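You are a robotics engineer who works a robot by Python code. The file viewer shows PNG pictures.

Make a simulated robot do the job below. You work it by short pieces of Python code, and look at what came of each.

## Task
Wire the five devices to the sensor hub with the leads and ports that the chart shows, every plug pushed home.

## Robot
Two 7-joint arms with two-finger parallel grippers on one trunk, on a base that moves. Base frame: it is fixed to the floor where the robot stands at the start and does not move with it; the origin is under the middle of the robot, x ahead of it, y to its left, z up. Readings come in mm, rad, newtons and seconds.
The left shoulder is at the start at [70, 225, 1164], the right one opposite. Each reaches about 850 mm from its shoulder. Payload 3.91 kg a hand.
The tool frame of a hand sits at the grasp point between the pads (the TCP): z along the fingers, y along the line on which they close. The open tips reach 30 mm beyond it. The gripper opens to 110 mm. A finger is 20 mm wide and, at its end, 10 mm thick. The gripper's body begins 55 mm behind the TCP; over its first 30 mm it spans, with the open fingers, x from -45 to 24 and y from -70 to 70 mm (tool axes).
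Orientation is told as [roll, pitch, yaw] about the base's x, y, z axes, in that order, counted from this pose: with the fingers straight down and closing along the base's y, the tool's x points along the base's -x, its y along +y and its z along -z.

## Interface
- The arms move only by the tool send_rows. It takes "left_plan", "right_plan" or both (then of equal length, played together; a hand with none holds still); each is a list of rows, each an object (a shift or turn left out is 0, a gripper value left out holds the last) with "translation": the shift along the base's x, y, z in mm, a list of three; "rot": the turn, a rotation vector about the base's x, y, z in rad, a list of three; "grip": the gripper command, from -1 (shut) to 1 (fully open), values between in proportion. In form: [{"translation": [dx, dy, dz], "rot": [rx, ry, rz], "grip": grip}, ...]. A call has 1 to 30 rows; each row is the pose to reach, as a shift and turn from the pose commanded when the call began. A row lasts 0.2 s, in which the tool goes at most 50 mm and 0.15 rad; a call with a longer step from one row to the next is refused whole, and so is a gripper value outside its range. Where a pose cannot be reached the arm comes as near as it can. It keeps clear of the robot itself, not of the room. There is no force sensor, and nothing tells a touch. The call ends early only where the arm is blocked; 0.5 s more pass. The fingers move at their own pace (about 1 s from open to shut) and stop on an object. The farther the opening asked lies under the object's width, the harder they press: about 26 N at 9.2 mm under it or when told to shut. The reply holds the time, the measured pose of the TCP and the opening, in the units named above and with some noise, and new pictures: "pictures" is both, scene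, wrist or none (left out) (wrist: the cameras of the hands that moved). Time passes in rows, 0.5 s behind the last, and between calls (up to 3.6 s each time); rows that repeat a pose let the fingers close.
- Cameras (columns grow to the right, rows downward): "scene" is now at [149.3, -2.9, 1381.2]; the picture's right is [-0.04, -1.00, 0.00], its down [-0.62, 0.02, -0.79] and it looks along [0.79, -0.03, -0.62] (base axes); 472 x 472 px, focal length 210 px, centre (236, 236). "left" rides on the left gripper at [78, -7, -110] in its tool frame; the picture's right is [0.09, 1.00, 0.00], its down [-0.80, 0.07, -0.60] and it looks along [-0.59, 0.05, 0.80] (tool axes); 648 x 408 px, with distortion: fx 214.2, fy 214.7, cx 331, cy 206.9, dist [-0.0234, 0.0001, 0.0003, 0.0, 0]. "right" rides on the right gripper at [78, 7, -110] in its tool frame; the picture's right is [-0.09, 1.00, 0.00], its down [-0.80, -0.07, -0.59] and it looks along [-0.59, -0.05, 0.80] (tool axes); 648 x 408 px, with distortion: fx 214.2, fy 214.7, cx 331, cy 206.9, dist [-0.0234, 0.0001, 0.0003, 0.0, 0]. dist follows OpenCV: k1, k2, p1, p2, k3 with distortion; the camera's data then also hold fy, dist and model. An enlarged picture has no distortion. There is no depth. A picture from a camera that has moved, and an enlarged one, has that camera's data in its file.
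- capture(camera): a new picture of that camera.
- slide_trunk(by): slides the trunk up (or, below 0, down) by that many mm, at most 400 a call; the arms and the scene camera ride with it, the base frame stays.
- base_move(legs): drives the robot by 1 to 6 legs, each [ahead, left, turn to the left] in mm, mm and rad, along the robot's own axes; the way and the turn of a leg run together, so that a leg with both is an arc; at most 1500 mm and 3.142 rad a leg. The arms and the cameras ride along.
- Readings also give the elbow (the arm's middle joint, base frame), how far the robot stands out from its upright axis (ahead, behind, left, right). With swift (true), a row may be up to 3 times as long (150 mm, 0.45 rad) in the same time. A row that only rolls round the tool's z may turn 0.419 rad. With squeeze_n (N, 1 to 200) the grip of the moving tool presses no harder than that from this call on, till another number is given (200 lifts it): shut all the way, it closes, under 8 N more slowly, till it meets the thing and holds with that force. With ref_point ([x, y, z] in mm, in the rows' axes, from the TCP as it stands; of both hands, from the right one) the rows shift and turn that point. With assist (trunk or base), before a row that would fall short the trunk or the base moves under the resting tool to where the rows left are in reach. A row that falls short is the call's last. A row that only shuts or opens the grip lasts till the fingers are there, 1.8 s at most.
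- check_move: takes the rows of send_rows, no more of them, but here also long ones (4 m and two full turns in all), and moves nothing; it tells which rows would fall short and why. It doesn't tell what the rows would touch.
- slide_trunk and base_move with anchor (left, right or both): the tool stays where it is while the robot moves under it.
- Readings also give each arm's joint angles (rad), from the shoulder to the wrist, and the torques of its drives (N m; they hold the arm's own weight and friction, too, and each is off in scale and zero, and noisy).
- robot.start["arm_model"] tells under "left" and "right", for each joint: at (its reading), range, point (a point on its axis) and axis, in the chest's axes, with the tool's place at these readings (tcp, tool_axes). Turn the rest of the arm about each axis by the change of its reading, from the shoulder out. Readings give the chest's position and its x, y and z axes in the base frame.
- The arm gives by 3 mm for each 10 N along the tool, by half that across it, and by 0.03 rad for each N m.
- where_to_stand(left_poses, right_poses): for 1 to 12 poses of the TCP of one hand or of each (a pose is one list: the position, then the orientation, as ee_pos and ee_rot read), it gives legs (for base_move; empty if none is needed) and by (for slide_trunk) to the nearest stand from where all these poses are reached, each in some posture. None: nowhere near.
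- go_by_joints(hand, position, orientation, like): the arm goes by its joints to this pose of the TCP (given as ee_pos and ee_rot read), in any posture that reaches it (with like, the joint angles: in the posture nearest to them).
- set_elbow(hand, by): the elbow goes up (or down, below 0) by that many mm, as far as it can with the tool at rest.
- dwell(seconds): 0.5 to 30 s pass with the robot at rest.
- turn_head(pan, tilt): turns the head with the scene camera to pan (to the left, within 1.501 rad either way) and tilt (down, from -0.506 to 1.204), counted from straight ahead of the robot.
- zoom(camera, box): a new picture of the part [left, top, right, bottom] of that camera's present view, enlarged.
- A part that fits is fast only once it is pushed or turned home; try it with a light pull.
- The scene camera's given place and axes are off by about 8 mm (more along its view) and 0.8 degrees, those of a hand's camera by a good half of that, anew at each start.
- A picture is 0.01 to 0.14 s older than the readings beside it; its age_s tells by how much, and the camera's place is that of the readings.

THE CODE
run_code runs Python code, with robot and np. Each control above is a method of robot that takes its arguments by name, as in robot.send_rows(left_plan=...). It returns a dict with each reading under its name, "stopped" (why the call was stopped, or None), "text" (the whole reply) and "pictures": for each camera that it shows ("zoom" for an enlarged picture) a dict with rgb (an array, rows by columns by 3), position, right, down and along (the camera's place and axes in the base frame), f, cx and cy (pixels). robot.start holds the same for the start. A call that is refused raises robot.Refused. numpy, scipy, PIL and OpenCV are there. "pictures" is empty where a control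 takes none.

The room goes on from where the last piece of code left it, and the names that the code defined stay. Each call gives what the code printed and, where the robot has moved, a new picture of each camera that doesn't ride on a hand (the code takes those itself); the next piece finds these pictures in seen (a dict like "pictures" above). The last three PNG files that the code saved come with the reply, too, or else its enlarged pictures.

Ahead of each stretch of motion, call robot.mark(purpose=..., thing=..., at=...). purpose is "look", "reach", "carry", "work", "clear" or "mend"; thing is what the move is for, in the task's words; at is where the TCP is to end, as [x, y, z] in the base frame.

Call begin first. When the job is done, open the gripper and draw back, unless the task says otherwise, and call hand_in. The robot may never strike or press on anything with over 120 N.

Request:
begin()

```text
The code runs in /workdir/runs/start0.
clock: 0.0
left_ee_pos: [463.6, 209.7, 1066.6]
left_ee_rot: [-0.001, 0.002, 0.0]
left_gripper_width: 109.9
left_joint angles: [2.398, 0.702, -2.112, 1.831, -1.463, 0.59, 2.562]
left_joint torques: [13.88, -2.22, 6.74, -3.79, -0.17, -0.04, -0.03]
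left_elbow: [241.2, 405.7, 1336.5]
right_ee_pos: [286.9, -110.3, 1088.4]
right_ee_rot: [-0.001, 0.0, 0.001]
right_gripper_width: 110.1
right_joint angles: [2.386, 0.709, -1.574, 2.384, -1.459, 0.805, -2.99]
right_joint torques: [9.96, -1.36, 4.37, -5.21, 0.0, -0.02, -0.09]
right_elbow: [234.2, -406.7, 1339.7]
trunk travel left (down, up): [-659.0, 281.0]
robot x, y, heading: [2.3, 3.8, 0.002]
stands out: [515.0, 265.0, 484.0, 468.0]
chest position: [3.7, 0.1, 1162.8]
chest axes: [[1.0, 0.0, -0.0034], [0.0, 1.0, -0.0002], [0.0034, 0.0002, 1.0]]
head pan, tilt: [-0.035, 0.661]
at 0 s; pictures: scene
```

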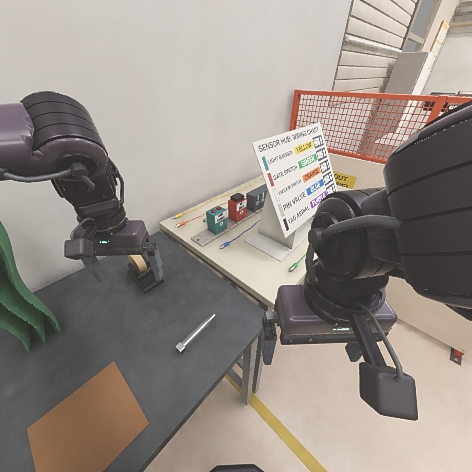

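```python
import json
print(robot.start.keys())
print({k:v for k,v in robot.start.items() if k not in ('pictures','text')})
p=robot.start['pictures']['scene']
print({k:v for k,v in p.items() if k!='rgb'})
r=robot.zoom(camera='scene',box=[160,110,360,310])
r=robot.zoom(camera='scene',box=[245,115,345,245])
```

```text
dict_keys(['stopped', 'text', 'clock', 'left_ee_pos', 'left_ee_rot', 'left_gripper_width', 'left_joint angles', 'left_joint torques', 'left_elbow', 'right_ee_pos', 'right_ee_rot', 'right_gripper_width', 'right_joint angles', 'right_joint torques', 'right_elbow', 'trunk travel left (down, up)', 'robot x, y, heading', 'stands out', 'chest position', 'chest axes', 'head pan, tilt', 'pictures', 'arm_model'])
{'stopped': None, 'clock': 0.0, 'left_ee_pos': [463.6, 209.7, 1066.6], 'left_ee_rot': [-0.001, 0.002, 0.0], 'left_gripper_width': 109.9, 'left_joint angles': [2.398, 0.702, -2.112, 1.831, -1.463, 0.59, 2.562], 'left_joint torques': [13.88, -2.22, 6.74, -3.79, -0.17, -0.04, -0.03], 'left_elbow': [241.2, 405.7, 1336.5], 'right_ee_pos': [286.9, -110.3, 1088.4], 'right_ee_rot': [-0.001, 0.0, 0.001], 'right_gripper_width': 110.1, 'right_joint angles': [2.386, 0.709, -1.574, 2.384, -1.459, 0.805, -2.99], 'right_joint torques': [9.96, -1.36, 4.37, -5.21, 0.0, -0.02, -0.09], 'right_elbow': [234.2, -406.7, 1339.7], 'trunk travel left (down, up)': [-659.0, 281.0], 'robot x, y, heading': [2.3, 3.8, 0.002], 'stands out': [515.0, 265.0, 484.0, 468.0], 'chest position': [3.7, 0.1, 1162.8], 'chest axes': [[1.0, 0.0, -0.0034], [0.0, 1.0, -0.0002], [0.0034, 0.0002, 1.0]], 'head pan, tilt': [-0.035, 0.661], 'arm_model': {'left': {'at': [2.39738, 0.7011, -2.11237, 1.8305, -1.46206, 0.58992, 2.56214], 'range': [[-1.15192, 2.96706], [-0.40143, 2.56563], [-2.56563, 2.56563], [0.03491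, 2.51327], [-1.46608, 1.46608], [-2.00713, 2.00713], [-3.00197, 3.00197]], 'point': [[66.0, 154.7, 0.5], [66.0, 224.7, 0.5], [112.4, 282.7, 51.2], [235.8, 405.1, 170.9], [419.4, 186.6, 157.3], [454.7, 209.5, 95.2], [455.0, 209.5, 40.2]], 'axis': [[0.0, -1.0, -0.0002], [-0.7379, -0.0002, 0.6749], [-0.5157, -0.6449, -0.5641], [0.408, 0.3941, -0.8235], [-0.6918, -0.4551, -0.5606], [-0.5479, 0.8365, -0.0029], [-0.0059, -0.0003, 1.0]], 'slides': [False, False, False, False, False, False, False], 'tcp': [455.8, 209.5, -94.8], 'tool_axes': [[-1.0, -0.0004, -0.0059], [-0.0004, 1.0, 0.0003], [0.0059, 0.0003, -1.0]]}, 'right': {'at': [2.38656, 0.70878, -1.57394, 2.38395, -1.45857, 0.80495, -2.99027], 'range': [[-1.15192, 2.96706], [-0.40143, 2.56563], [-2.56563, 2.56563], [0.03491, 2.51327], [-1.46608, 1.46608], [-2.00713, 2.00713], [-3.00197, 3.00197]], 'point': [[66.0, -155.3, 0.4], [66.0, -225.3, 0.4], [112.7, -283.9, 50.3], [230.5, -405.4, 176.2], [224.3, -119.9, 168.6], [278.0, -111.7, 117.0], [278.4, -111.7, 62.0]], 'axis': [[0.0, -1.0, -0.0002], [0.7305, 0.0002, -0.6829], [0.5184, -0.651, 0.5544], [-0.7291, 0.0023, 0.6844], [0.6809, 0.1039, 0.725], [-0.1507, 0.9886, -0.0002], [0.006, 0.0007, -1.0]], 'slides': [False, False, False, False, False, False, False], 'tcp': [279.2, -111.6, -73.0], 'tool_axes': [[-1.0, 0.0001, -0.006], [0.0001, 1.0, 0.0007], [0.006, 0.0007, -1.0]]}}}
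{'position': array([ 149.3,   -2.9, 1381.2]), 'right': array([-3.500e-02, -9.994e-01,  4.000e-04]), 'down': array([-0.6161,  0.0213, -0.7874]), 'along': array([ 0.7869, -0.0278, -0.6165]), 'f': 210.4, 'cx': 236.0, 'cy': 236.0, 'age_s': 0.019}
at 0 s; pictures: 002_zoom.png, 003_zoom.png
```

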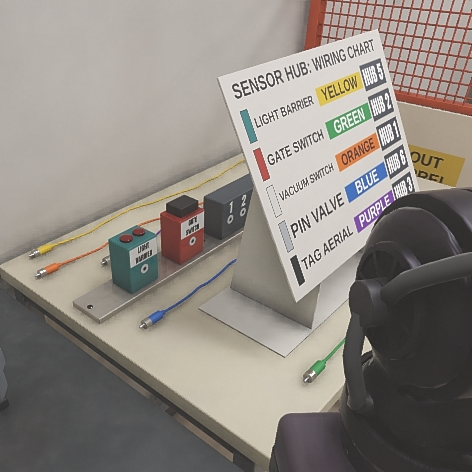

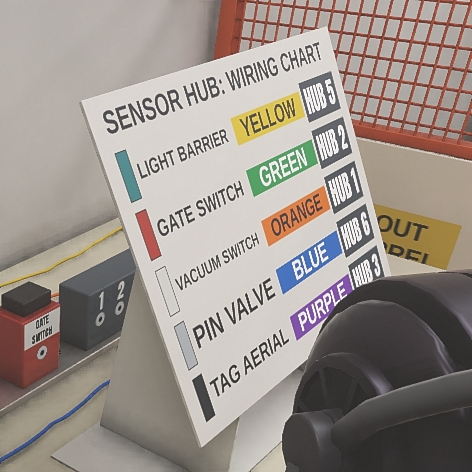

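```python
from PIL import Image
import cv2
def ray(p,u,v):
    if 'dist' in p and p.get('dist') is not None:
        K=np.array([[p['f'],0,p['cx']],[0,p.get('fy',p['f']),p['cy']],[0,0,1]])
        x,y=cv2.undistortPoints(np.array([[[u,v]]],float),K,np.array(p['dist'],float))[0,0]
    else:
        x=(u-p['cx'])/p['f']; y=(v-p['cy'])/p.get('fy',p['f'])
    d=np.array(p['along'])+x*np.array(p['right'])+y*np.array(p['down'])
    return np.array(p['position'],float),d/np.linalg.norm(d)
def onz(p,u,v,z):
    o,d=ray(p,u,v); return o+d*(z-o[2])/d[2]
def proj(p,X):
    X=np.array(X,float)-p['position']
    z=X@p['along']; x=X@p['right']/z; y=X@p['down']/z
    if 'dist' in p and p.get('dist') is not None:
        k1,k2,p1,p2,k3=p['dist']; r2=x*x+y*y; s=1+k1*r2+k2*r2*r2+k3*r2**3
        x,y=x*s+2*p1*x*y+p2*(r2+2*x*x), y*s+p1*(r2+2*y*y)+2*p2*x*y
    return np.stack([p['cx']+p['f']*x,p['cy']+p.get('fy',p['f'])*y],-1)
def save(p,name,s=1):
    im=Image.fromarray(p['rgb'] if isinstance(p,dict) else p)
    if s!=1: im=im.resize((int(im.width*s),int(im.height*s)),Image.LANCZOS)
    im.save(name)
np.set_printoptions(precision=1,suppress=True)
P0=robot.start['pictures']['scene']
print('floor',onz(P0,247,403,0),onz(P0,256,391,0))
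for z in (700,750,800,850):
    print(z,[onz(P0,u,v,z) for u,v in [(263,322),(160,222),(272,308),(300,275),(262,176)]])
robot.mark(purpose='look',thing='bench with the sensor hub',at=robot.start['right_ee_pos'])
r=robot.turn_head(pan=-0.75,tilt=0.65)
P1=r['pictures']['scene']; save(P1,'a.png',2)
```

```text
floor [478.7 -73.2   0. ] [ 529.9 -126.5    0. ]
700 [array([ 534.5, -109.9,  700. ]), array([1164.1,  397.6,  700. ]), array([ 587.7, -150.2,  700. ]), array([ 740.9, -295.9,  700. ]), array([1814.9, -276.4,  700. ])]
750 [array([ 506.2, -102. ,  750. ]), array([1089.6,  368.2,  750. ]), array([ 555.5, -139.4,  750. ]), array([ 697.5, -274.4,  750. ]), array([1692.7, -256.4,  750. ])]
800 [array([478. , -94.2, 800. ]), array([1015.1,  338.8,  800. ]), array([ 523.3, -128.5,  800. ]), array([ 654. , -252.9,  800. ]), array([1570.4, -236.3,  800. ])]
850 [array([449.7, -86.3, 850. ]), array([940.6, 309.4, 850. ]), array([ 491.1, -117.7,  850. ]), array([ 610.6, -231.4,  850. ]), array([1448.2, -216.2,  850. ])]
at 1 s; pictures: scene, a.png
```

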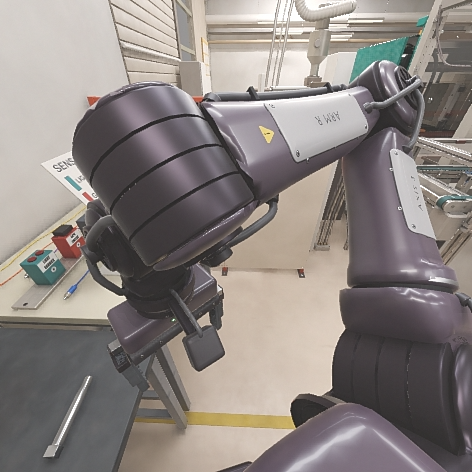

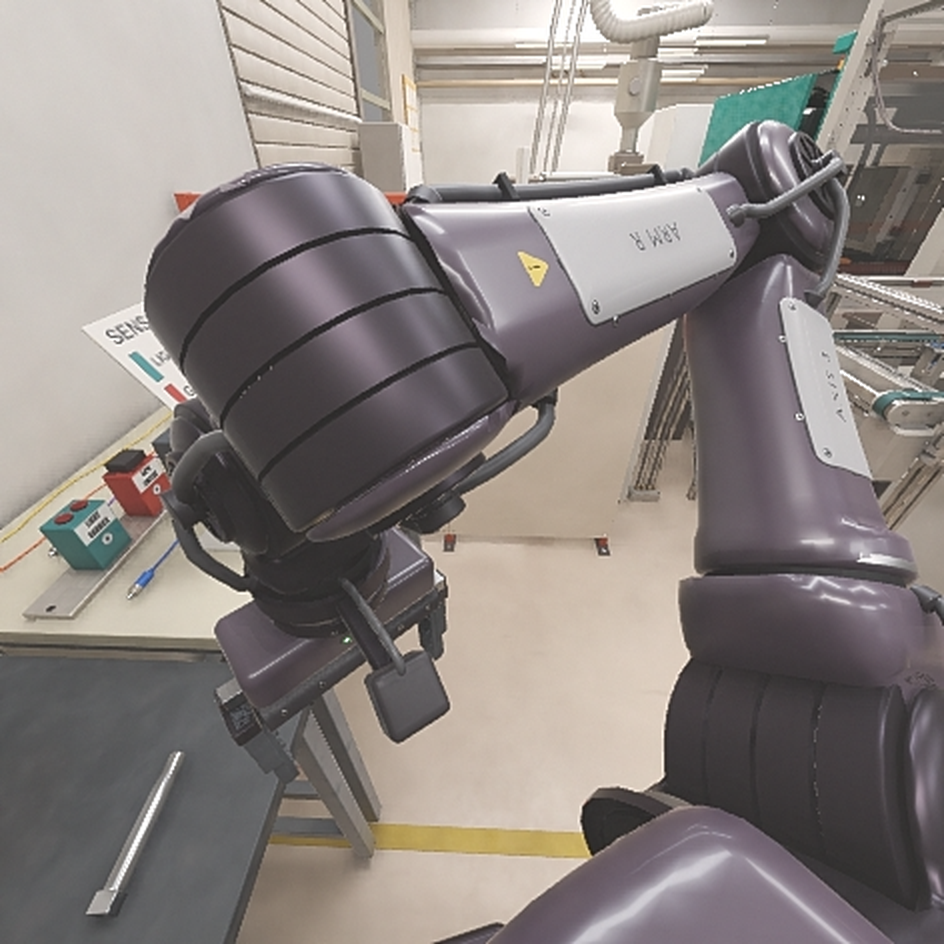

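```python
L0=robot.capture(camera='left')['pictures']['left']; R0=robot.capture(camera='right')['pictures']['right']
print({k:v for k,v in L0.items() if k!='rgb'})
save(L0,'a.png',2); save(R0,'b.png',2)
print('floor',[onz(P1,u/2,v/2,0) for u,v in [(368,857),(378,820),(448,550),(604,553),(640,500),(380,836),(585,848)]])
for z in (750,800,850): print(z,[onz(P1,u/2,v/2,z) for u,v in [(0,632),(215,638),(225,940),(295,715),(0,655)]])
```

```text
{'position': array([ 386. ,  205.3, 1176.7]), 'right': array([-0.1,  1. ,  0. ]), 'down': array([0.8, 0.1, 0.6]), 'along': array([ 0.6,  0.1, -0.8]), 'f': 214.2, 'cx': 331.0, 'cy': 206.9, 'fy': 214.7, 'dist': array([-0.,  0.,  0.,  0.,  0.]), 'model': 'radial', 'age_s': 0.049}
floor [array([479.7, -50. ,   0. ]), array([ 524.4, -107.8,    0. ]), array([1111.5, -844.7,    0. ]), array([  639. , -1329.4,     0. ]), array([  712.9, -1763.1,     0. ]), array([493.6, -93.8,   0. ]), array([ 125.6, -455.7,    0. ])]
750 [array([941.2, 237.1, 750. ]), array([688.9, -19. , 750. ]), array([330.7,  81.3, 750. ]), array([486.9, -63.2, 750. ]), array([887.8, 238.2, 750. ])]
800 [array([876.6, 213.2, 800. ]), array([644.3, -22.6, 800. ]), array([314.4,  69.7, 800. ]), array([458.3, -63.3, 800. ]), array([827.5, 214.3, 800. ])]
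850 [array([812. , 189.4, 850. ]), array([599.6, -26.2, 850. ]), array([298.1,  58.2, 850. ]), array([429.6, -63.4, 850. ]), array([767.1, 190.4, 850. ])]
at 1 s; pictures: a.png, b.png
```

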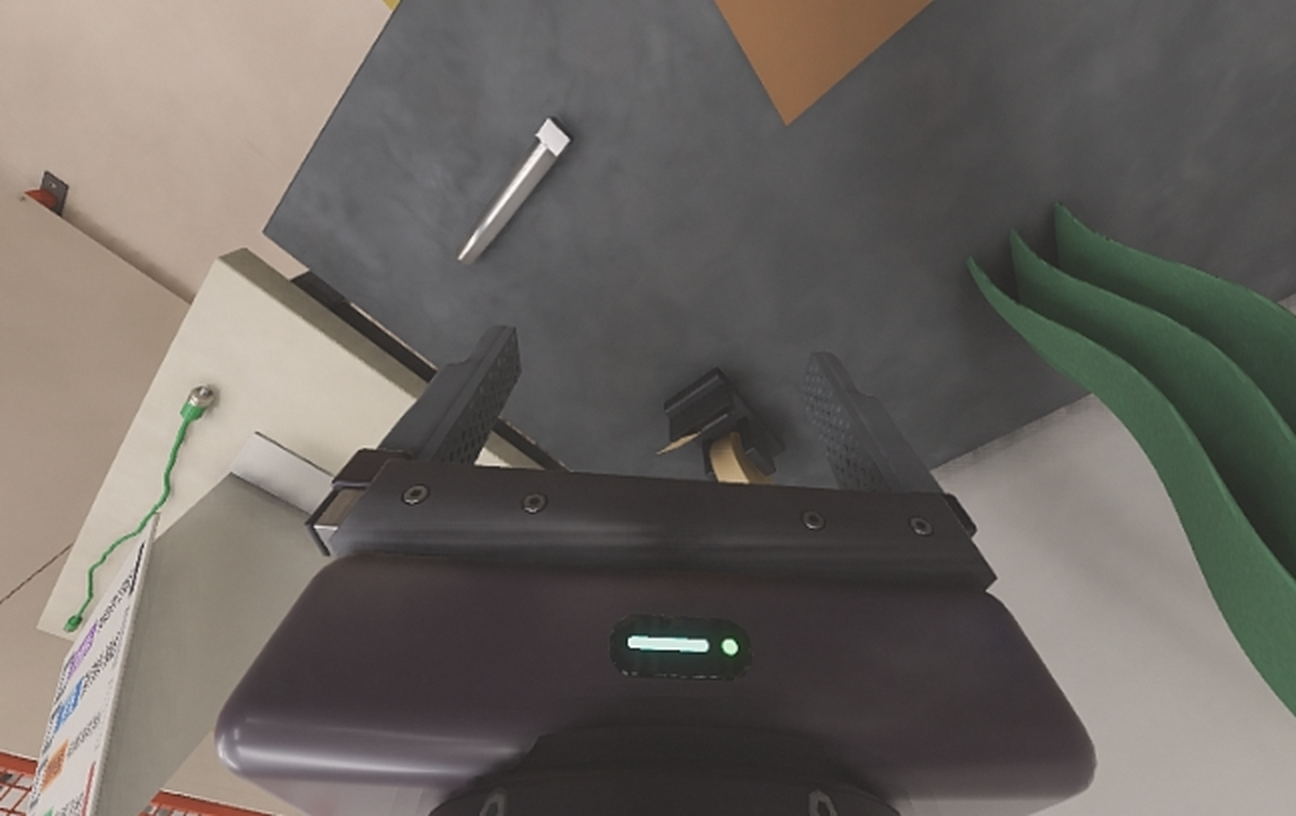

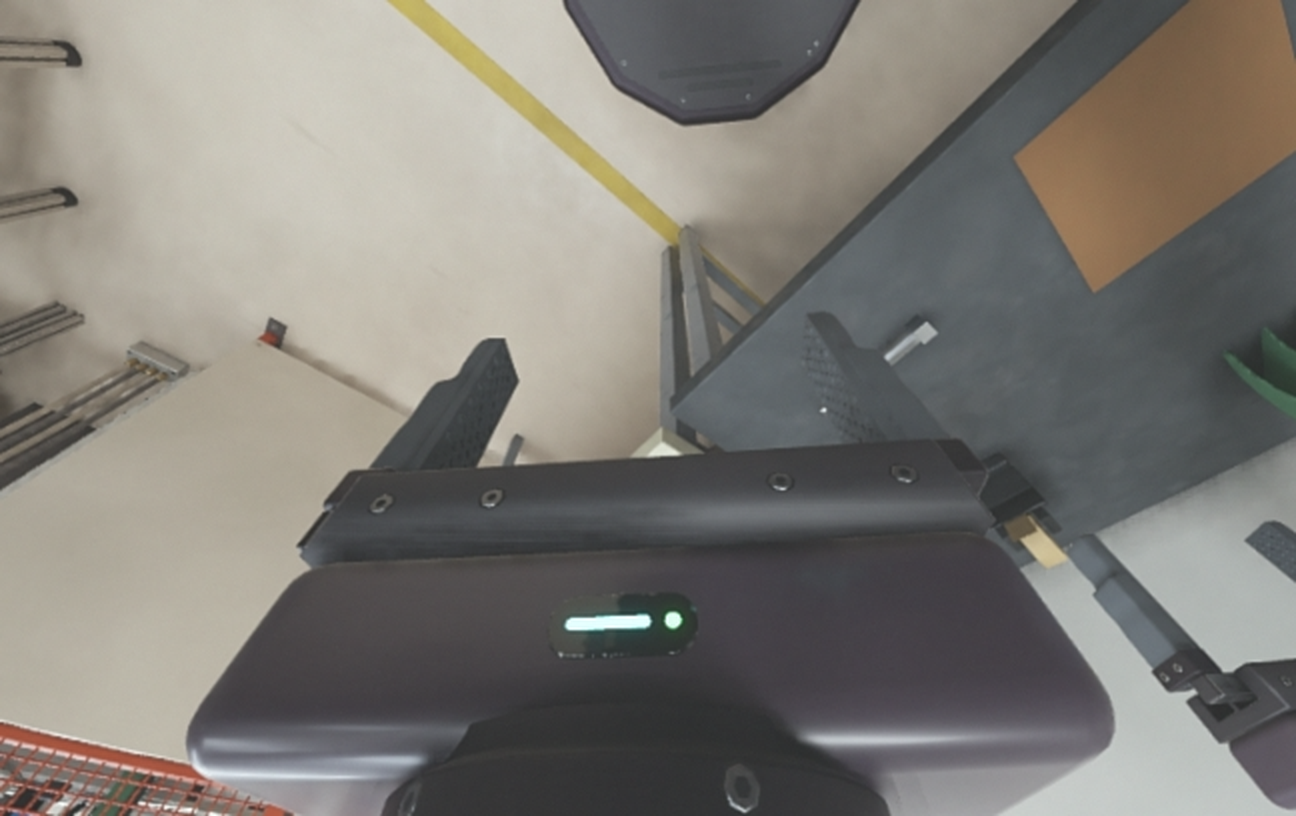

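```python
def tri(*obs):
    A=np.zeros((3,3));b=np.zeros(3);rs=[]
    for p,u,v in obs:
        o,d=ray(p,u,v);M=np.eye(3)-np.outer(d,d);A+=M;b+=M@o;rs.append((o,M))
    X=np.linalg.solve(A,b)
    return X,[round(float(np.linalg.norm(M@(X-o))),1) for o,M in rs]
print('corner FL',tri((L0,219/2,257/2),(R0,663/2,427/2)))
print('dark corner',tri((L0,264/2,232/2),(R0,672/2,410/2)))
g=tri((L0,203/2,396/2),(P0,160+308/2.36,110+378/2.36));print('green',g)
print('chart foot',tri((L0,257/2,433/2),(P0,160+284/2.36,110+357/2.36)))
print('chart bl',tri((L0,156/2,512/2),(P0,160+297/2.36,110+302/2.36)))
for z in (780,800,820):
    print(z,'FR',onz(L0,37/2,628/2,z),'FL',onz(L0,219/2,257/2,z),'g2',onz(L0,72/2,624/2,z))
print('floor R0',[onz(R0,u/2,v/2,0) for u,v in [(275,325),(160,360),(80,315),(75,200),(75,55),(690,122),(600,80)]])
```

```text
corner FL (array([ 504.4, -131.1,  834.7]), [8.2, 8.2])
dark corner (array([ 497.8, -118.6,  803.3]), [2.0, 2.0])
green (array([ 640.2, -207.5,  846.8]), [3.2, 3.2])
chart foot (array([ 688.4, -182.7,  841.3]), [2.4, 2.4])
chart bl (array([ 686.8, -186.4,  949. ]), [1.3, 1.3])
780 FR [1313.5 -970.4  780. ] FL [ 532.5 -193.7  780. ] g2 [1283.  -874.8  780. ]
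800 FR [1266.7 -911.1  800. ] FL [ 525.1 -173.6  800. ] g2 [1237.8 -820.3  800. ]
820 FR [1219.9 -851.8  820. ] FL [ 517.7 -153.5  820. ] g2 [1192.6 -765.9  820. ]
floor R0 [array([  648.6, -1335.6,     0. ]), array([  726.6, -1804.6,     0. ]), array([  553. , -1944.9,     0. ]), array([  253.5, -1668.9,     0. ]), array([  -21.8, -1407.5,     0. ]), array([254.1, -42.2,   0. ]), array([ 157.3, -238.3,    0. ])]
at 1 s; pictures: none, as the robot has not moved
```

```python
Z1=robot.zoom(camera='scene',box=[0,215,100,315])['pictures']['zoom']; save(Z1,'a.png',2)
Z2=robot.zoom(camera='left',box=[70,170,140,240])['pictures']['zoom']; save(Z2,'b.png',1.5)
print({k:v for k,v in Z2.items() if k!='rgb'}, Z2['rgb'].shape)
FL=np.array([508,-136,0.]); es=np.array([.7071,-.7071,0]); ed=np.array([.7071,.7071,0])
def sd(X): X=np.array(X); return np.array([(X-FL)@es,(X-FL)@ed,X[2]])
def onplane(p,u,v,P,n):
    o,d=ray(p,u,v); return o+d*((np.array(P)-o)@n)/(d@n)
print('fence top',sd(onplane(P0,400,95,FL+980*es,es)),sd(onplane(P0,295,92,FL+980*es,es)))
z0=lambda u,v:(160+u/2.36,110+v/2.36)
print('chart tl',sd(onplane(P0,*z0(218,77),[686.8,-186.4,949],es)))
for n,(u,v),z in [('BL',(0,265),835),('yel',(35,252),843),('ora',(42,272),843),('pur',(106,260),843),('blue',(147,323),843),('rail',(100,322),840),('rail',(74,302),843),('LB fl',(131,294),843),('LB fr',(158,279),843),('GS fl',(180,265),843),('GS fr',(204,250),843),('hub fl',(222,239),843),('foot',(284,357),836),('footb',(199,307),836)]:
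    print(n,sd(onz(P0,*z0(u,v),z)))
```

```text
{'position': array([ 386. ,  205.3, 1176.7]), 'right': array([-0.1,  1. ,  0. ]), 'down': array([0.8, 0.1, 0.6]), 'along': array([ 0.6,  0.1, -0.8]), 'f': 1211.8, 'cx': 1642.5, 'cy': 217.0, 'age_s': 0.049} (411, 648, 3)
fence top [ 980.    74.5 1297.8] [ 980.   605.1 1285.6]
chart tl [ 162.1  250.3 1217. ]
BL [ -0.8 640.8 835. ]
yel [ 66.2 618.9 843. ]
ora [ 35.5 550.7 843. ]
pur [144.  493.7 843. ]
blue [ 68.6 301.3 843. ]
rail [ 19.3 362.8 840. ]
rail [ 20.7 434.  843. ]
LB fl [103.7 378.4 843. ]
LB fr [168.5 375.4 843. ]
GS fl [229.6 376.8 843. ]
GS fr [301.3 377.9 843. ]
hub fl [358.6 378.1 843. ]
foot [162.7  95.1 836. ]
footb [165.1 271.7 836. ]
at 1 s; pictures: a.png, b.png
```

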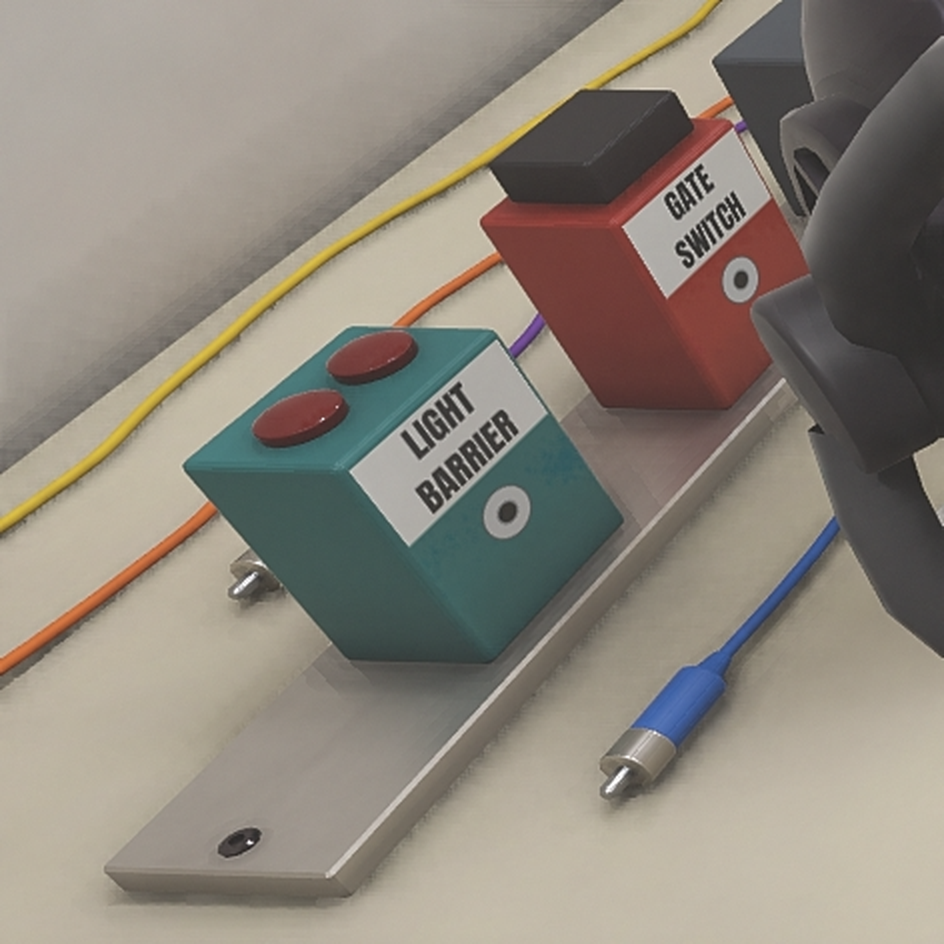

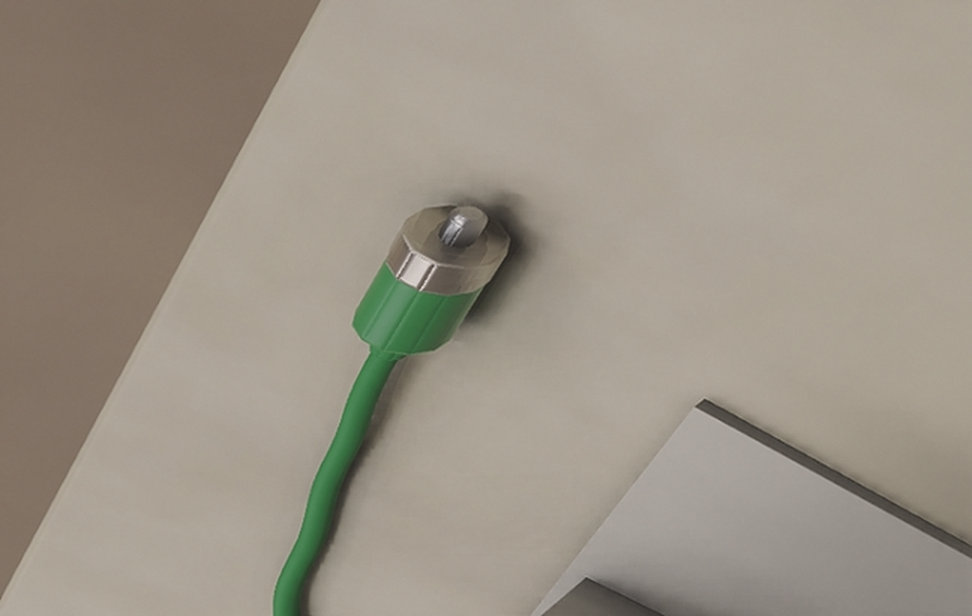

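```python
robot.mark(purpose='look',thing='sensor hub and devices on the bench',at=[740,-700,1088])
r=robot.turn_head(pan=0.0,tilt=0.6)
r=robot.base_move(legs=[[108,-963,0.783]])
print(r['text'])
P2=r['pictures']['scene']; save(P2,'a.png',2)
```

```text
clock: 8.6
left_ee_pos: [637.3, -361.6, 1065.0]
left_ee_rot: [0.0, 0.001, 0.78]
left_gripper_width: 109.9
left_joint angles: [2.396, 0.7, -2.114, 1.829, -1.463, 0.59, 2.56]
left_joint torques: [13.78, -2.13, 6.67, -3.68, -0.12, 0.0, 0.02]
left_elbow: [338.9, -379.0, 1333.5]
right_ee_pos: [738.6, -712.9, 1089.1]
right_ee_rot: [0.0, 0.002, 0.78]
right_gripper_width: 110.1
right_joint angles: [2.386, 0.709, -1.576, 2.382, -1.459, 0.805, -2.993]
right_joint torques: [9.85, -1.13, 4.7, -4.99, 0.05, 0.0, -0.1]
right_elbow: [907.2, -955.3, 1336.7]
trunk travel left (down, up): [-659.0, 281.0]
robot x, y, heading: [455.5, -836.9, 0.783]
stands out: [515.0, 265.0, 483.0, 468.0]
chest position: [459.5, -833.4, 1163.1]
chest axes: [[0.7113, 0.7029, -0.0035], [-0.7029, 0.7113, 0.0001], [0.0026, 0.0024, 1.0]]
head pan, tilt: [0.002, 0.6]
cut short: leg 1
at 9 s; pictures: scene, a.png
```

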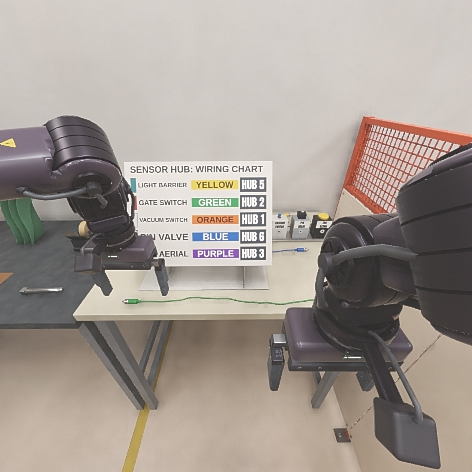

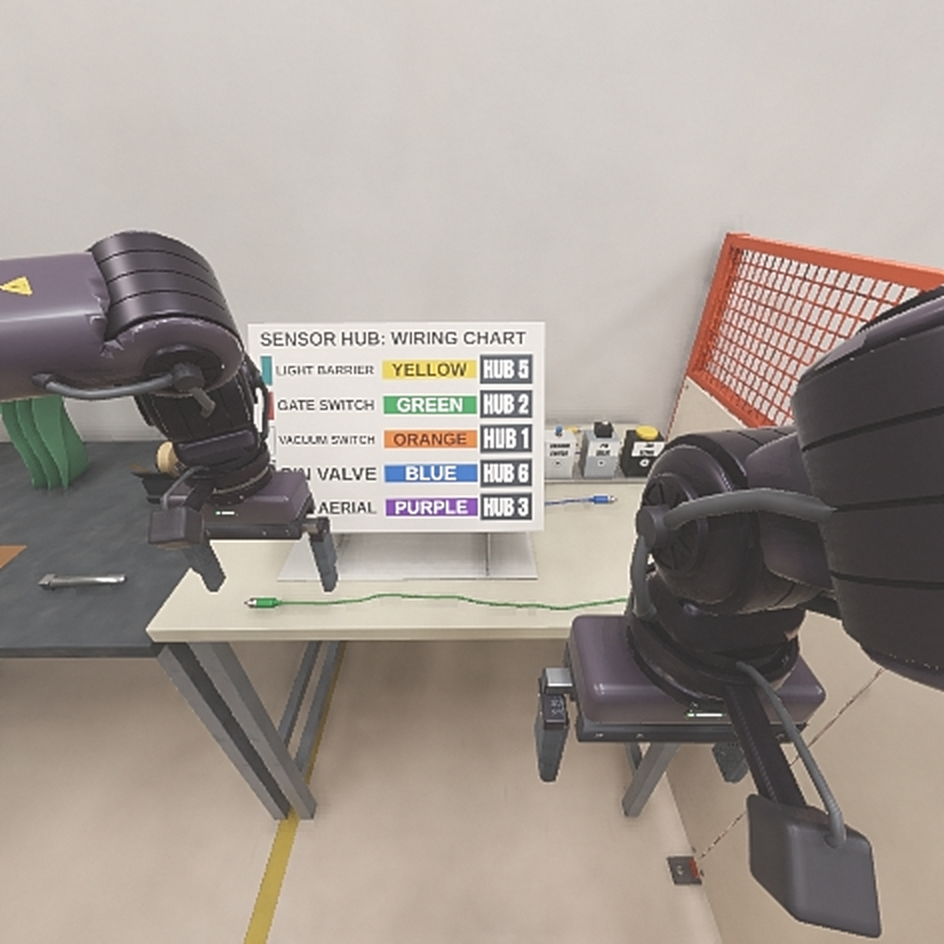

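```python
print(r['stopped'], {k:v for k,v in r.items() if k not in ('pictures','text')})
Z3=robot.zoom(camera='scene',box=[255,190,345,280])['pictures']['zoom']; save(Z3,'a.png',2)
L1=robot.capture(camera='left')['pictures']['left']; R1=robot.capture(camera='right')['pictures']['right']
save(L1,'b.png',2); save(R1,'c.png',2)
t=lambda *o:(lambda X:(sd(X[0]),X[1]))(tri(*o))
print('chart tl',t((P0,*z0(218,77)),(P2,247/2,324/2)))
print('chart tr',t((P0,*z0(377,30)),(P2,545/2,322/2)))
print('foot fl',t((P0,*z0(284,357)),(P2,277/2,581/2)))
print('green',t((P0,*z0(308,378)),(P2,254/2,603/2)))
print('fence corner',t((P0,295,90),(P2,729/2,234/2)))
print('fence foot',t((P1,448/2,545/2),(P2,683/2,870/2)))
print('FL',t((L0,219/2,257/2),(P2,147/2,630/2)))
print('foot fr',sd(onz(P2,538/2,577/2,838)),'edge',sd(onz(P2,560/2,627/2,835)))
```

```text
None {'stopped': None, 'clock': 8.6, 'left_ee_pos': [637.3, -361.6, 1065.0], 'left_ee_rot': [0.0, 0.001, 0.78], 'left_gripper_width': 109.9, 'left_joint angles': [2.396, 0.7, -2.114, 1.829, -1.463, 0.59, 2.56], 'left_joint torques': [13.78, -2.13, 6.67, -3.68, -0.12, 0.0, 0.02], 'left_elbow': [338.9, -379.0, 1333.5], 'right_ee_pos': [738.6, -712.9, 1089.1], 'right_ee_rot': [0.0, 0.002, 0.78], 'right_gripper_width': 110.1, 'right_joint angles': [2.386, 0.709, -1.576, 2.382, -1.459, 0.805, -2.993], 'right_joint torques': [9.85, -1.13, 4.7, -4.99, 0.05, 0.0, -0.1], 'right_elbow': [907.2, -955.3, 1336.7], 'trunk travel left (down, up)': [-659.0, 281.0], 'robot x, y, heading': [455.5, -836.9, 0.783], 'stands out': [515.0, 265.0, 483.0, 468.0], 'chest position': [459.5, -833.4, 1163.1], 'chest axes': [[0.7113, 0.7029, -0.0035], [-0.7029, 0.7113, 0.0001], [0.0026, 0.0024, 1.0]], 'head pan, tilt': [0.002, 0.6], 'cut short': 'leg 1'}
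chart tl (array([ 142.1,  233.9, 1222. ]), [1.4, 1.4])
chart tr (array([ 566.5,  236.6, 1220.9]), [1.1, 1.1])
foot fl (array([144.7,  85.1, 853.9]), [1.6, 1.6])
green (array([129. ,  36. , 858.9]), [0.2, 0.2])
fence corner (array([ 997.9,  617.5, 1295.9]), [2.0, 2.0])
fence foot (array([994.7, -72.8, -43.2]), [5.6, 5.6])
FL (array([-11.7,   2.6, 848. ]), [5.8, 5.8])
foot fr [572.8 103.3 838. ] edge [593.5   8.4 835. ]
at 9 s; pictures: a.png, b.png, c.png
```

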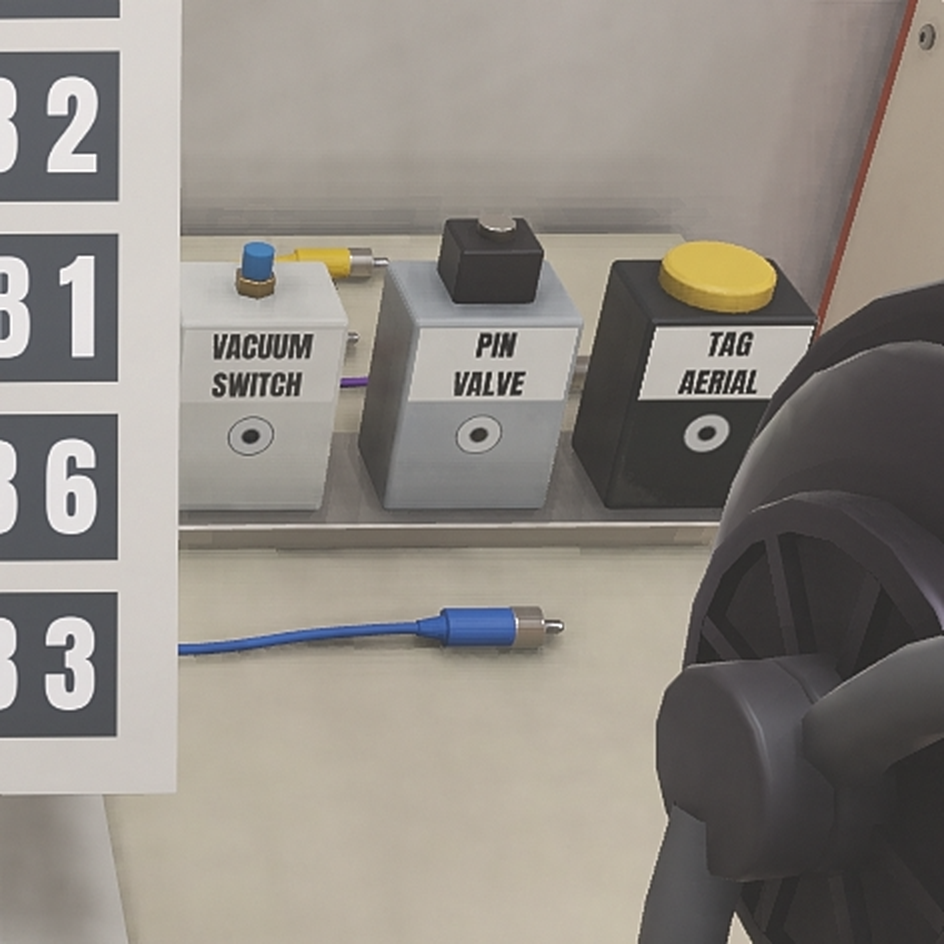

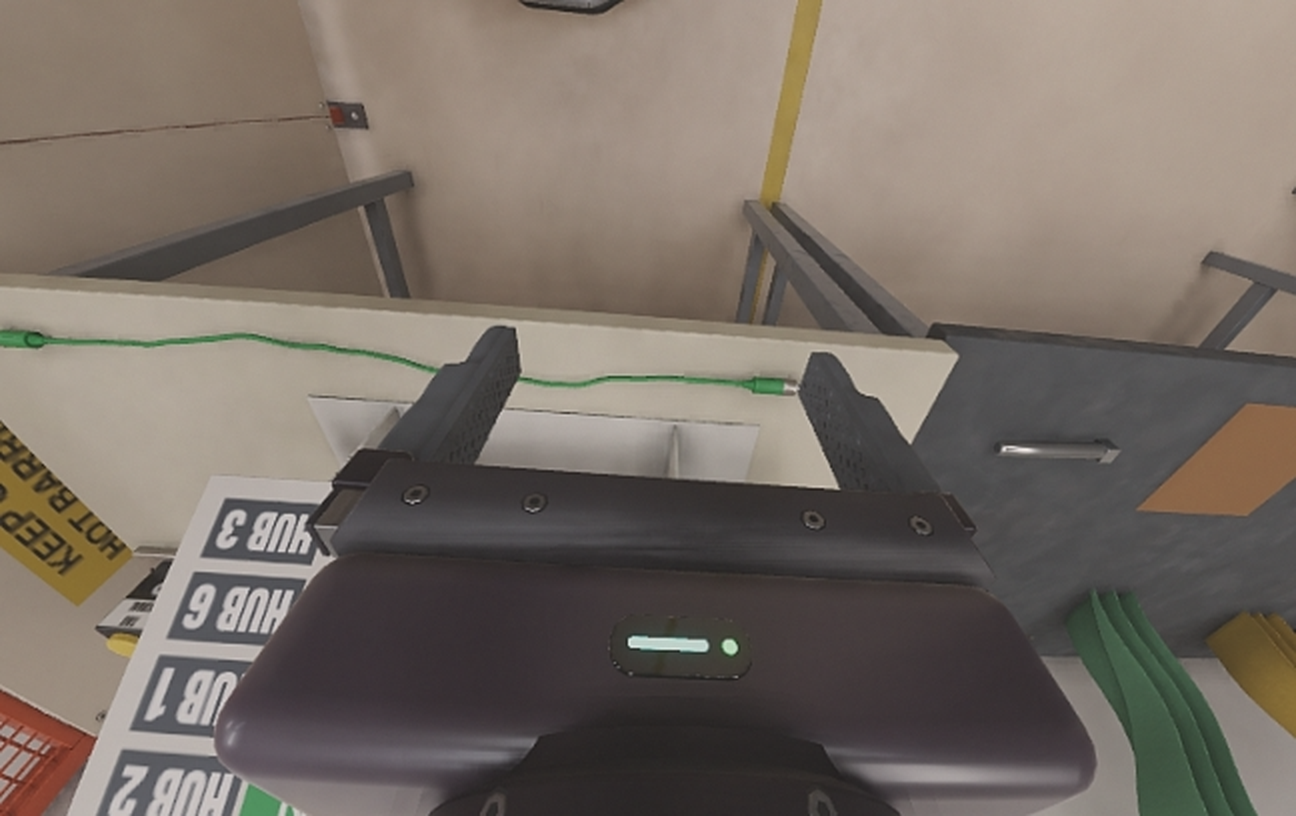

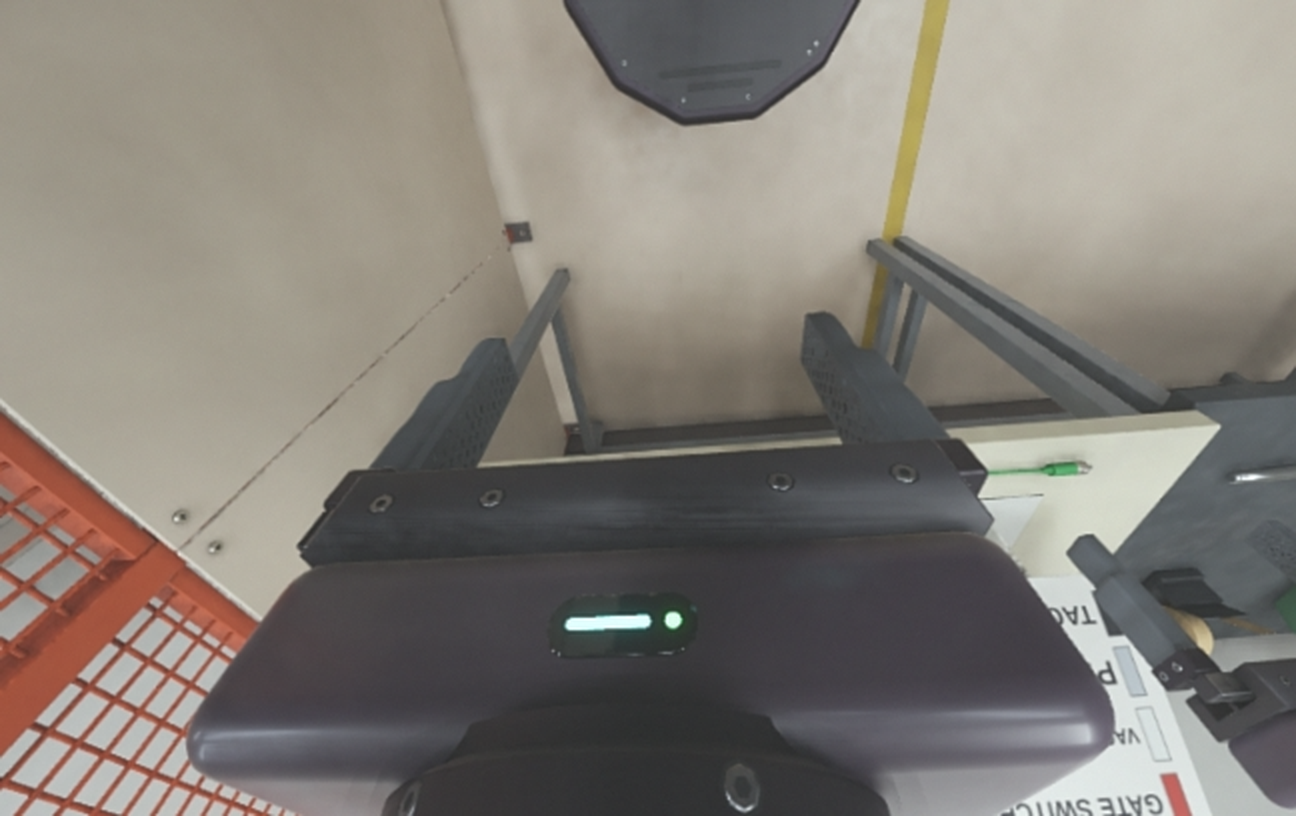

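```python
Z4=robot.zoom(camera='scene',box=[115,200,285,330])['pictures']['zoom']; save(Z4,'a.png',2)
from scipy.spatial.transform import Rotation as Rot
AM=robot.start['arm_model']
def rotm(a,t):
    K=np.array([[0,-a[2],a[1]],[a[2],0,-a[0]],[-a[1],a[0],0]]);return np.eye(3)+np.sin(t)*K+(1-np.cos(t))*K@K
M={}
for h in AM:
    m=AM[h]; ax=np.array(m['axis']); ax/=np.linalg.norm(ax,axis=1)[:,None]
    T=np.array(m['tool_axes']).T; U,_,V=np.linalg.svd(T)
    M[h]=dict(at=np.array(m['at']),rng=np.array(m['range']),pt=np.array(m['point']),ax=ax,tcp=np.array(m['tcp']),R=U@V)
def fk(h,q):
    m=M[h];R=np.eye(3);t=np.zeros(3);P=[];A=[];Ts=[]
    for i in range(7):
        P.append(R@m['pt'][i]+t);A.append(R@m['ax'][i])
        Ri=rotm(m['ax'][i],q[i]-m['at'][i]); t=t+R@(m['pt'][i]-Ri@m['pt'][i]); R=R@Ri; Ts.append((R,t))
    return np.array(P),np.array(A),R@m['tcp']+t,R@m['R'],Ts
np.set_printoptions(precision=2,suppress=True)
for h in M:
    P,A,tcp,Rt,_=fk(h,np.zeros(7)); print(h);print(np.c_[P,A]);print(tcp);print(Rt)
    P,A,tcp,Rt,_=fk(h,np.array([0,0,0,1.57,0,0,0])); print(P[3:],tcp);print(Rt)
```

```text
left
[[  66.    154.7     0.5     0.     -1.     -0.  ]
 [  65.99  224.7     0.52    1.     -0.      0.  ]
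 [  66.26  224.72  -89.41   -0.     -0.      1.  ]
 [  86.97  224.74 -299.43    0.     -1.     -0.  ]
 [  67.98  224.78 -584.52    1.      0.      0.  ]
 [  68.2   224.79 -659.53   -0.     -1.     -0.  ]
 [  68.42  224.81 -714.53   -0.     -0.      1.  ]]
[  68.9   224.8  -849.53]
[[-1.  0.  0.]
 [ 0.  1.  0.]
 [-0.  0. -1.]]
[[  86.97  224.74 -299.43]
 [ 372.04  224.76 -318.64]
 [ 447.05  224.76 -318.48]
 [ 502.05  224.77 -318.3 ]] [ 637.05  224.75 -317.93]
[[ 0. -0.  1.]
 [ 0.  1.  0.]
 [-1.  0.  0.]]
right
[[  66.   -155.3     0.4     0.     -1.     -0.  ]
 [  66.01 -225.3     0.38   -1.      0.     -0.  ]
 [  66.28 -225.27  -89.65    0.      0.     -1.  ]
 [  87.01 -225.24 -299.56    0.     -1.     -0.  ]
 [  67.99 -225.17 -584.59   -1.     -0.     -0.  ]
 [  68.23 -225.18 -659.51    0.     -1.     -0.  ]
 [  68.34 -225.13 -714.52    0.      0.     -1.  ]]
[  68.77 -225.1  -849.52]
[[-1. -0.  0.]
 [-0.  1.  0.]
 [-0.  0. -1.]]
[[  87.01 -225.24 -299.56]
 [ 372.03 -225.2  -318.8 ]
 [ 446.95 -225.23 -318.62]
 [ 501.95 -225.18 -318.55]] [ 636.95 -225.17 -318.23]
[[ 0. -0.  1.]
 [ 0.  1.  0.]
 [-1.  0.  0.]]
at 9 s; pictures: a.png
```

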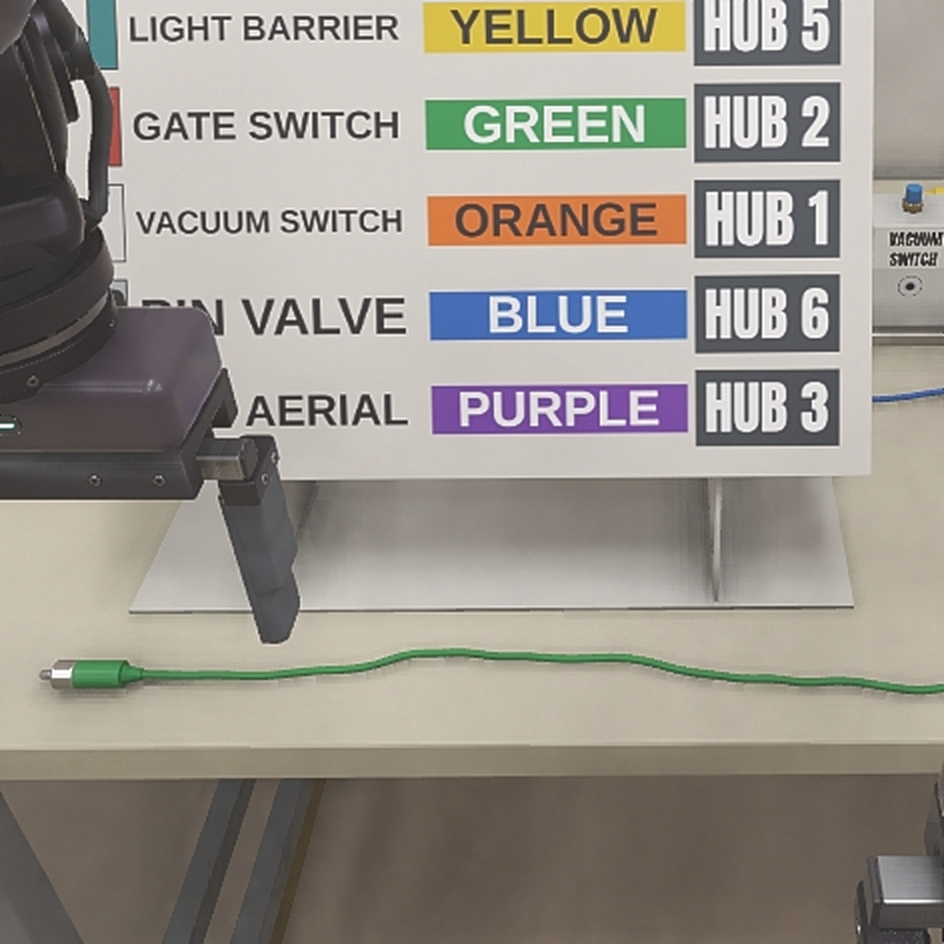

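```python
from scipy.optimize import least_squares
def tag(p,c): p['cam']=c; return p
for p in (P0,P1,P2,Z1,Z3,Z4): tag(p,'scene')
for p in (L0,L1,Z2): tag(p,'left')
for p in (R0,R1): tag(p,'right')
CAL={c:np.zeros(6) for c in ('scene','left','right')}
def corr(p,e=None):
    e=CAL[p['cam']] if e is None else e
    B=np.array([p['right'],p['down'],p['along']],float).T
    U,_,V=np.linalg.svd(B);B=U@V
    B2=B@Rot.from_rotvec(e[3:]).as_matrix()
    q=dict(p);q['position']=np.array(p['position'])+B@e[:3];q['right'],q['down'],q['along']=B2.T
    return q
h2=lambda p,u,v:(p,(u+.5)/2-.5,(v+.5)/2-.5)
zz=lambda u,v:(P0,*z0(u,v))
OBS={
'ctl':[zz(218,77),h2(P2,247,324),h2(P1,82,328)],
'ctr':[zz(377,30),h2(P2,545,322)],
'cbr':[h2(Z4,871,474),h2(L1,211,476)],
'cbl':[zz(297,302),h2(L0,156,512)],
'ffl':[zz(284,357),h2(Z4,130,610),h2(L0,257,433),h2(L1,759,425),h2(R1,1042,495)],
'ffr':[h2(Z4,854,605),h2(L1,309,396)],
'gtip':[zz(306,381),h2(Z4,41,675),(Z2,467/1.5,213/1.5),h2(L1,799,388),h2(R1,1092,467)],
'FL':[h2(L0,219,257),h2(P2,147,630),h2(L1,959,355),h2(R1,1221,426),h2(R0,663,427)],
'gusL':[zz(313,330),h2(L1,675,427)],
'gusR':[h2(Z4,716,600),h2(L1,398,409)],
'fence':[(P0,295,90),h2(P2,729,234)],
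'ffoot':[h2(P1,448,545),h2(P2,683,870),h2(L1,354,116),h2(R1,521,233)],
'bolt':[(P0,177,348),h2(P1,88,912),h2(L0,549,118)],
'paper':[(P0,112,362),h2(L0,787,125),h2(R0,1095,292),h2(L1,1138,510),h2(P2,25,546)],
'dark':[h2(L0,264,232),h2(R0,672,410)],
}
def bundle(OBS,cams=('scene','left','right'),verbose=True):
    names=list(OBS); X0=[tri(*[(corr(p),u,v) for p,u,v in OBS[n]])[0] for n in names]
    sg={'scene':np.array([5,5,8,.008,.008,.008]),'left':np.array([3,3,4,.005,.005,.005]),'right':np.array([3,3,4,.005,.005,.005])}
    def f(x):
        E={c:x[6*i:6*i+6]*sg[c] for i,c in enumerate(cams)};res=list(x[:6*len(cams)]);X=x[6*len(cams):].reshape(-1,3)
        for n,Xi in zip(names,X):
            for p,u,v in OBS[n]:
                q=corr(p,E.get(p['cam'])); e=(proj(q,Xi)-[u,v])/p['f']; res+=list(e/np.hypot(0.7/p['f'],0.002))
        return np.array(res)
    s=least_squares(f,np.r_[np.concatenate([CAL[c]/sg[c] for c in cams]),np.ravel(X0)],loss='soft_l1')
    for i,c in enumerate(cams): CAL[c]=s.x[6*i:6*i+6]*sg[c]
    X=s.x[6*len(cams):].reshape(-1,3)
    if verbose:
        for n,Xi in zip(names,X): print(n,sd(Xi),[np.round(np.linalg.norm(proj(corr(p),Xi)-[u,v])*212/p['f'],1) for p,u,v in OBS[n]])
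        for c in cams: print(c,CAL[c][:3],np.degrees(CAL[c][3:]))
    return dict(zip(names,X))
XX=bundle(OBS)
```

```text
ctl [ 144.69  235.74 1218.  ] [np.float64(0.7), np.float64(0.2), np.float64(0.3)]
ctr [ 565.8   239.96 1219.14] [np.float64(0.2), np.float64(0.2)]
cbr [568.62  91.66 958.98] [np.float64(0.4), np.float64(0.5)]
cbl [153.33  87.29 954.78] [np.float64(0.4), np.float64(0.2)]
ffl [148.57  90.69 851.95] [np.float64(0.5), np.float64(0.4), np.float64(0.3), np.float64(0.4), np.float64(0.4)]
ffr [569.63  95.47 851.25] [np.float64(0.0), np.float64(0.0)]
gtip [121.54  39.99 859.02] [np.float64(1.1), np.float64(0.4), np.float64(0.1), np.float64(2.3), np.float64(0.3)]
FL [ -8.35   0.77 848.25] [np.float64(0.4), np.float64(0.5), np.float64(0.5), np.float64(0.3), np.float64(6.0)]
gusL [228.83  91.95 860.53] [np.float64(1.3), np.float64(0.4)]
gusR [489.06 101.63 850.82] [np.float64(0.4), np.float64(0.7)]
fence [ 992.53  619.8  1296.89] [np.float64(0.4), np.float64(0.3)]
ffoot [981.79 -68.69 -14.13] [np.float64(0.4), np.float64(0.2), np.float64(0.5), np.float64(0.2)]
bolt [-267.95  107.45  851.01] [np.float64(0.8), np.float64(1.4), np.float64(1.2)]
paper [-389.41  213.31  811.63] [np.float64(0.2), np.float64(0.2), np.float64(0.2), np.float64(0.6), np.float64(0.6)]
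dark [-23.23   1.05 810.73] [np.float64(0.0), np.float64(0.0)]
scene [2.83 2.72 9.93] [ 0.32 -0.13 -0.18]
left [-2.   -5.84 -3.25] [ 0.05 -0.08 -0.42]
right [-0.26  1.77 -0.64] [-0.08 -0.03 -0.57]
at 9 s; pictures: none, as the robot has not moved
```

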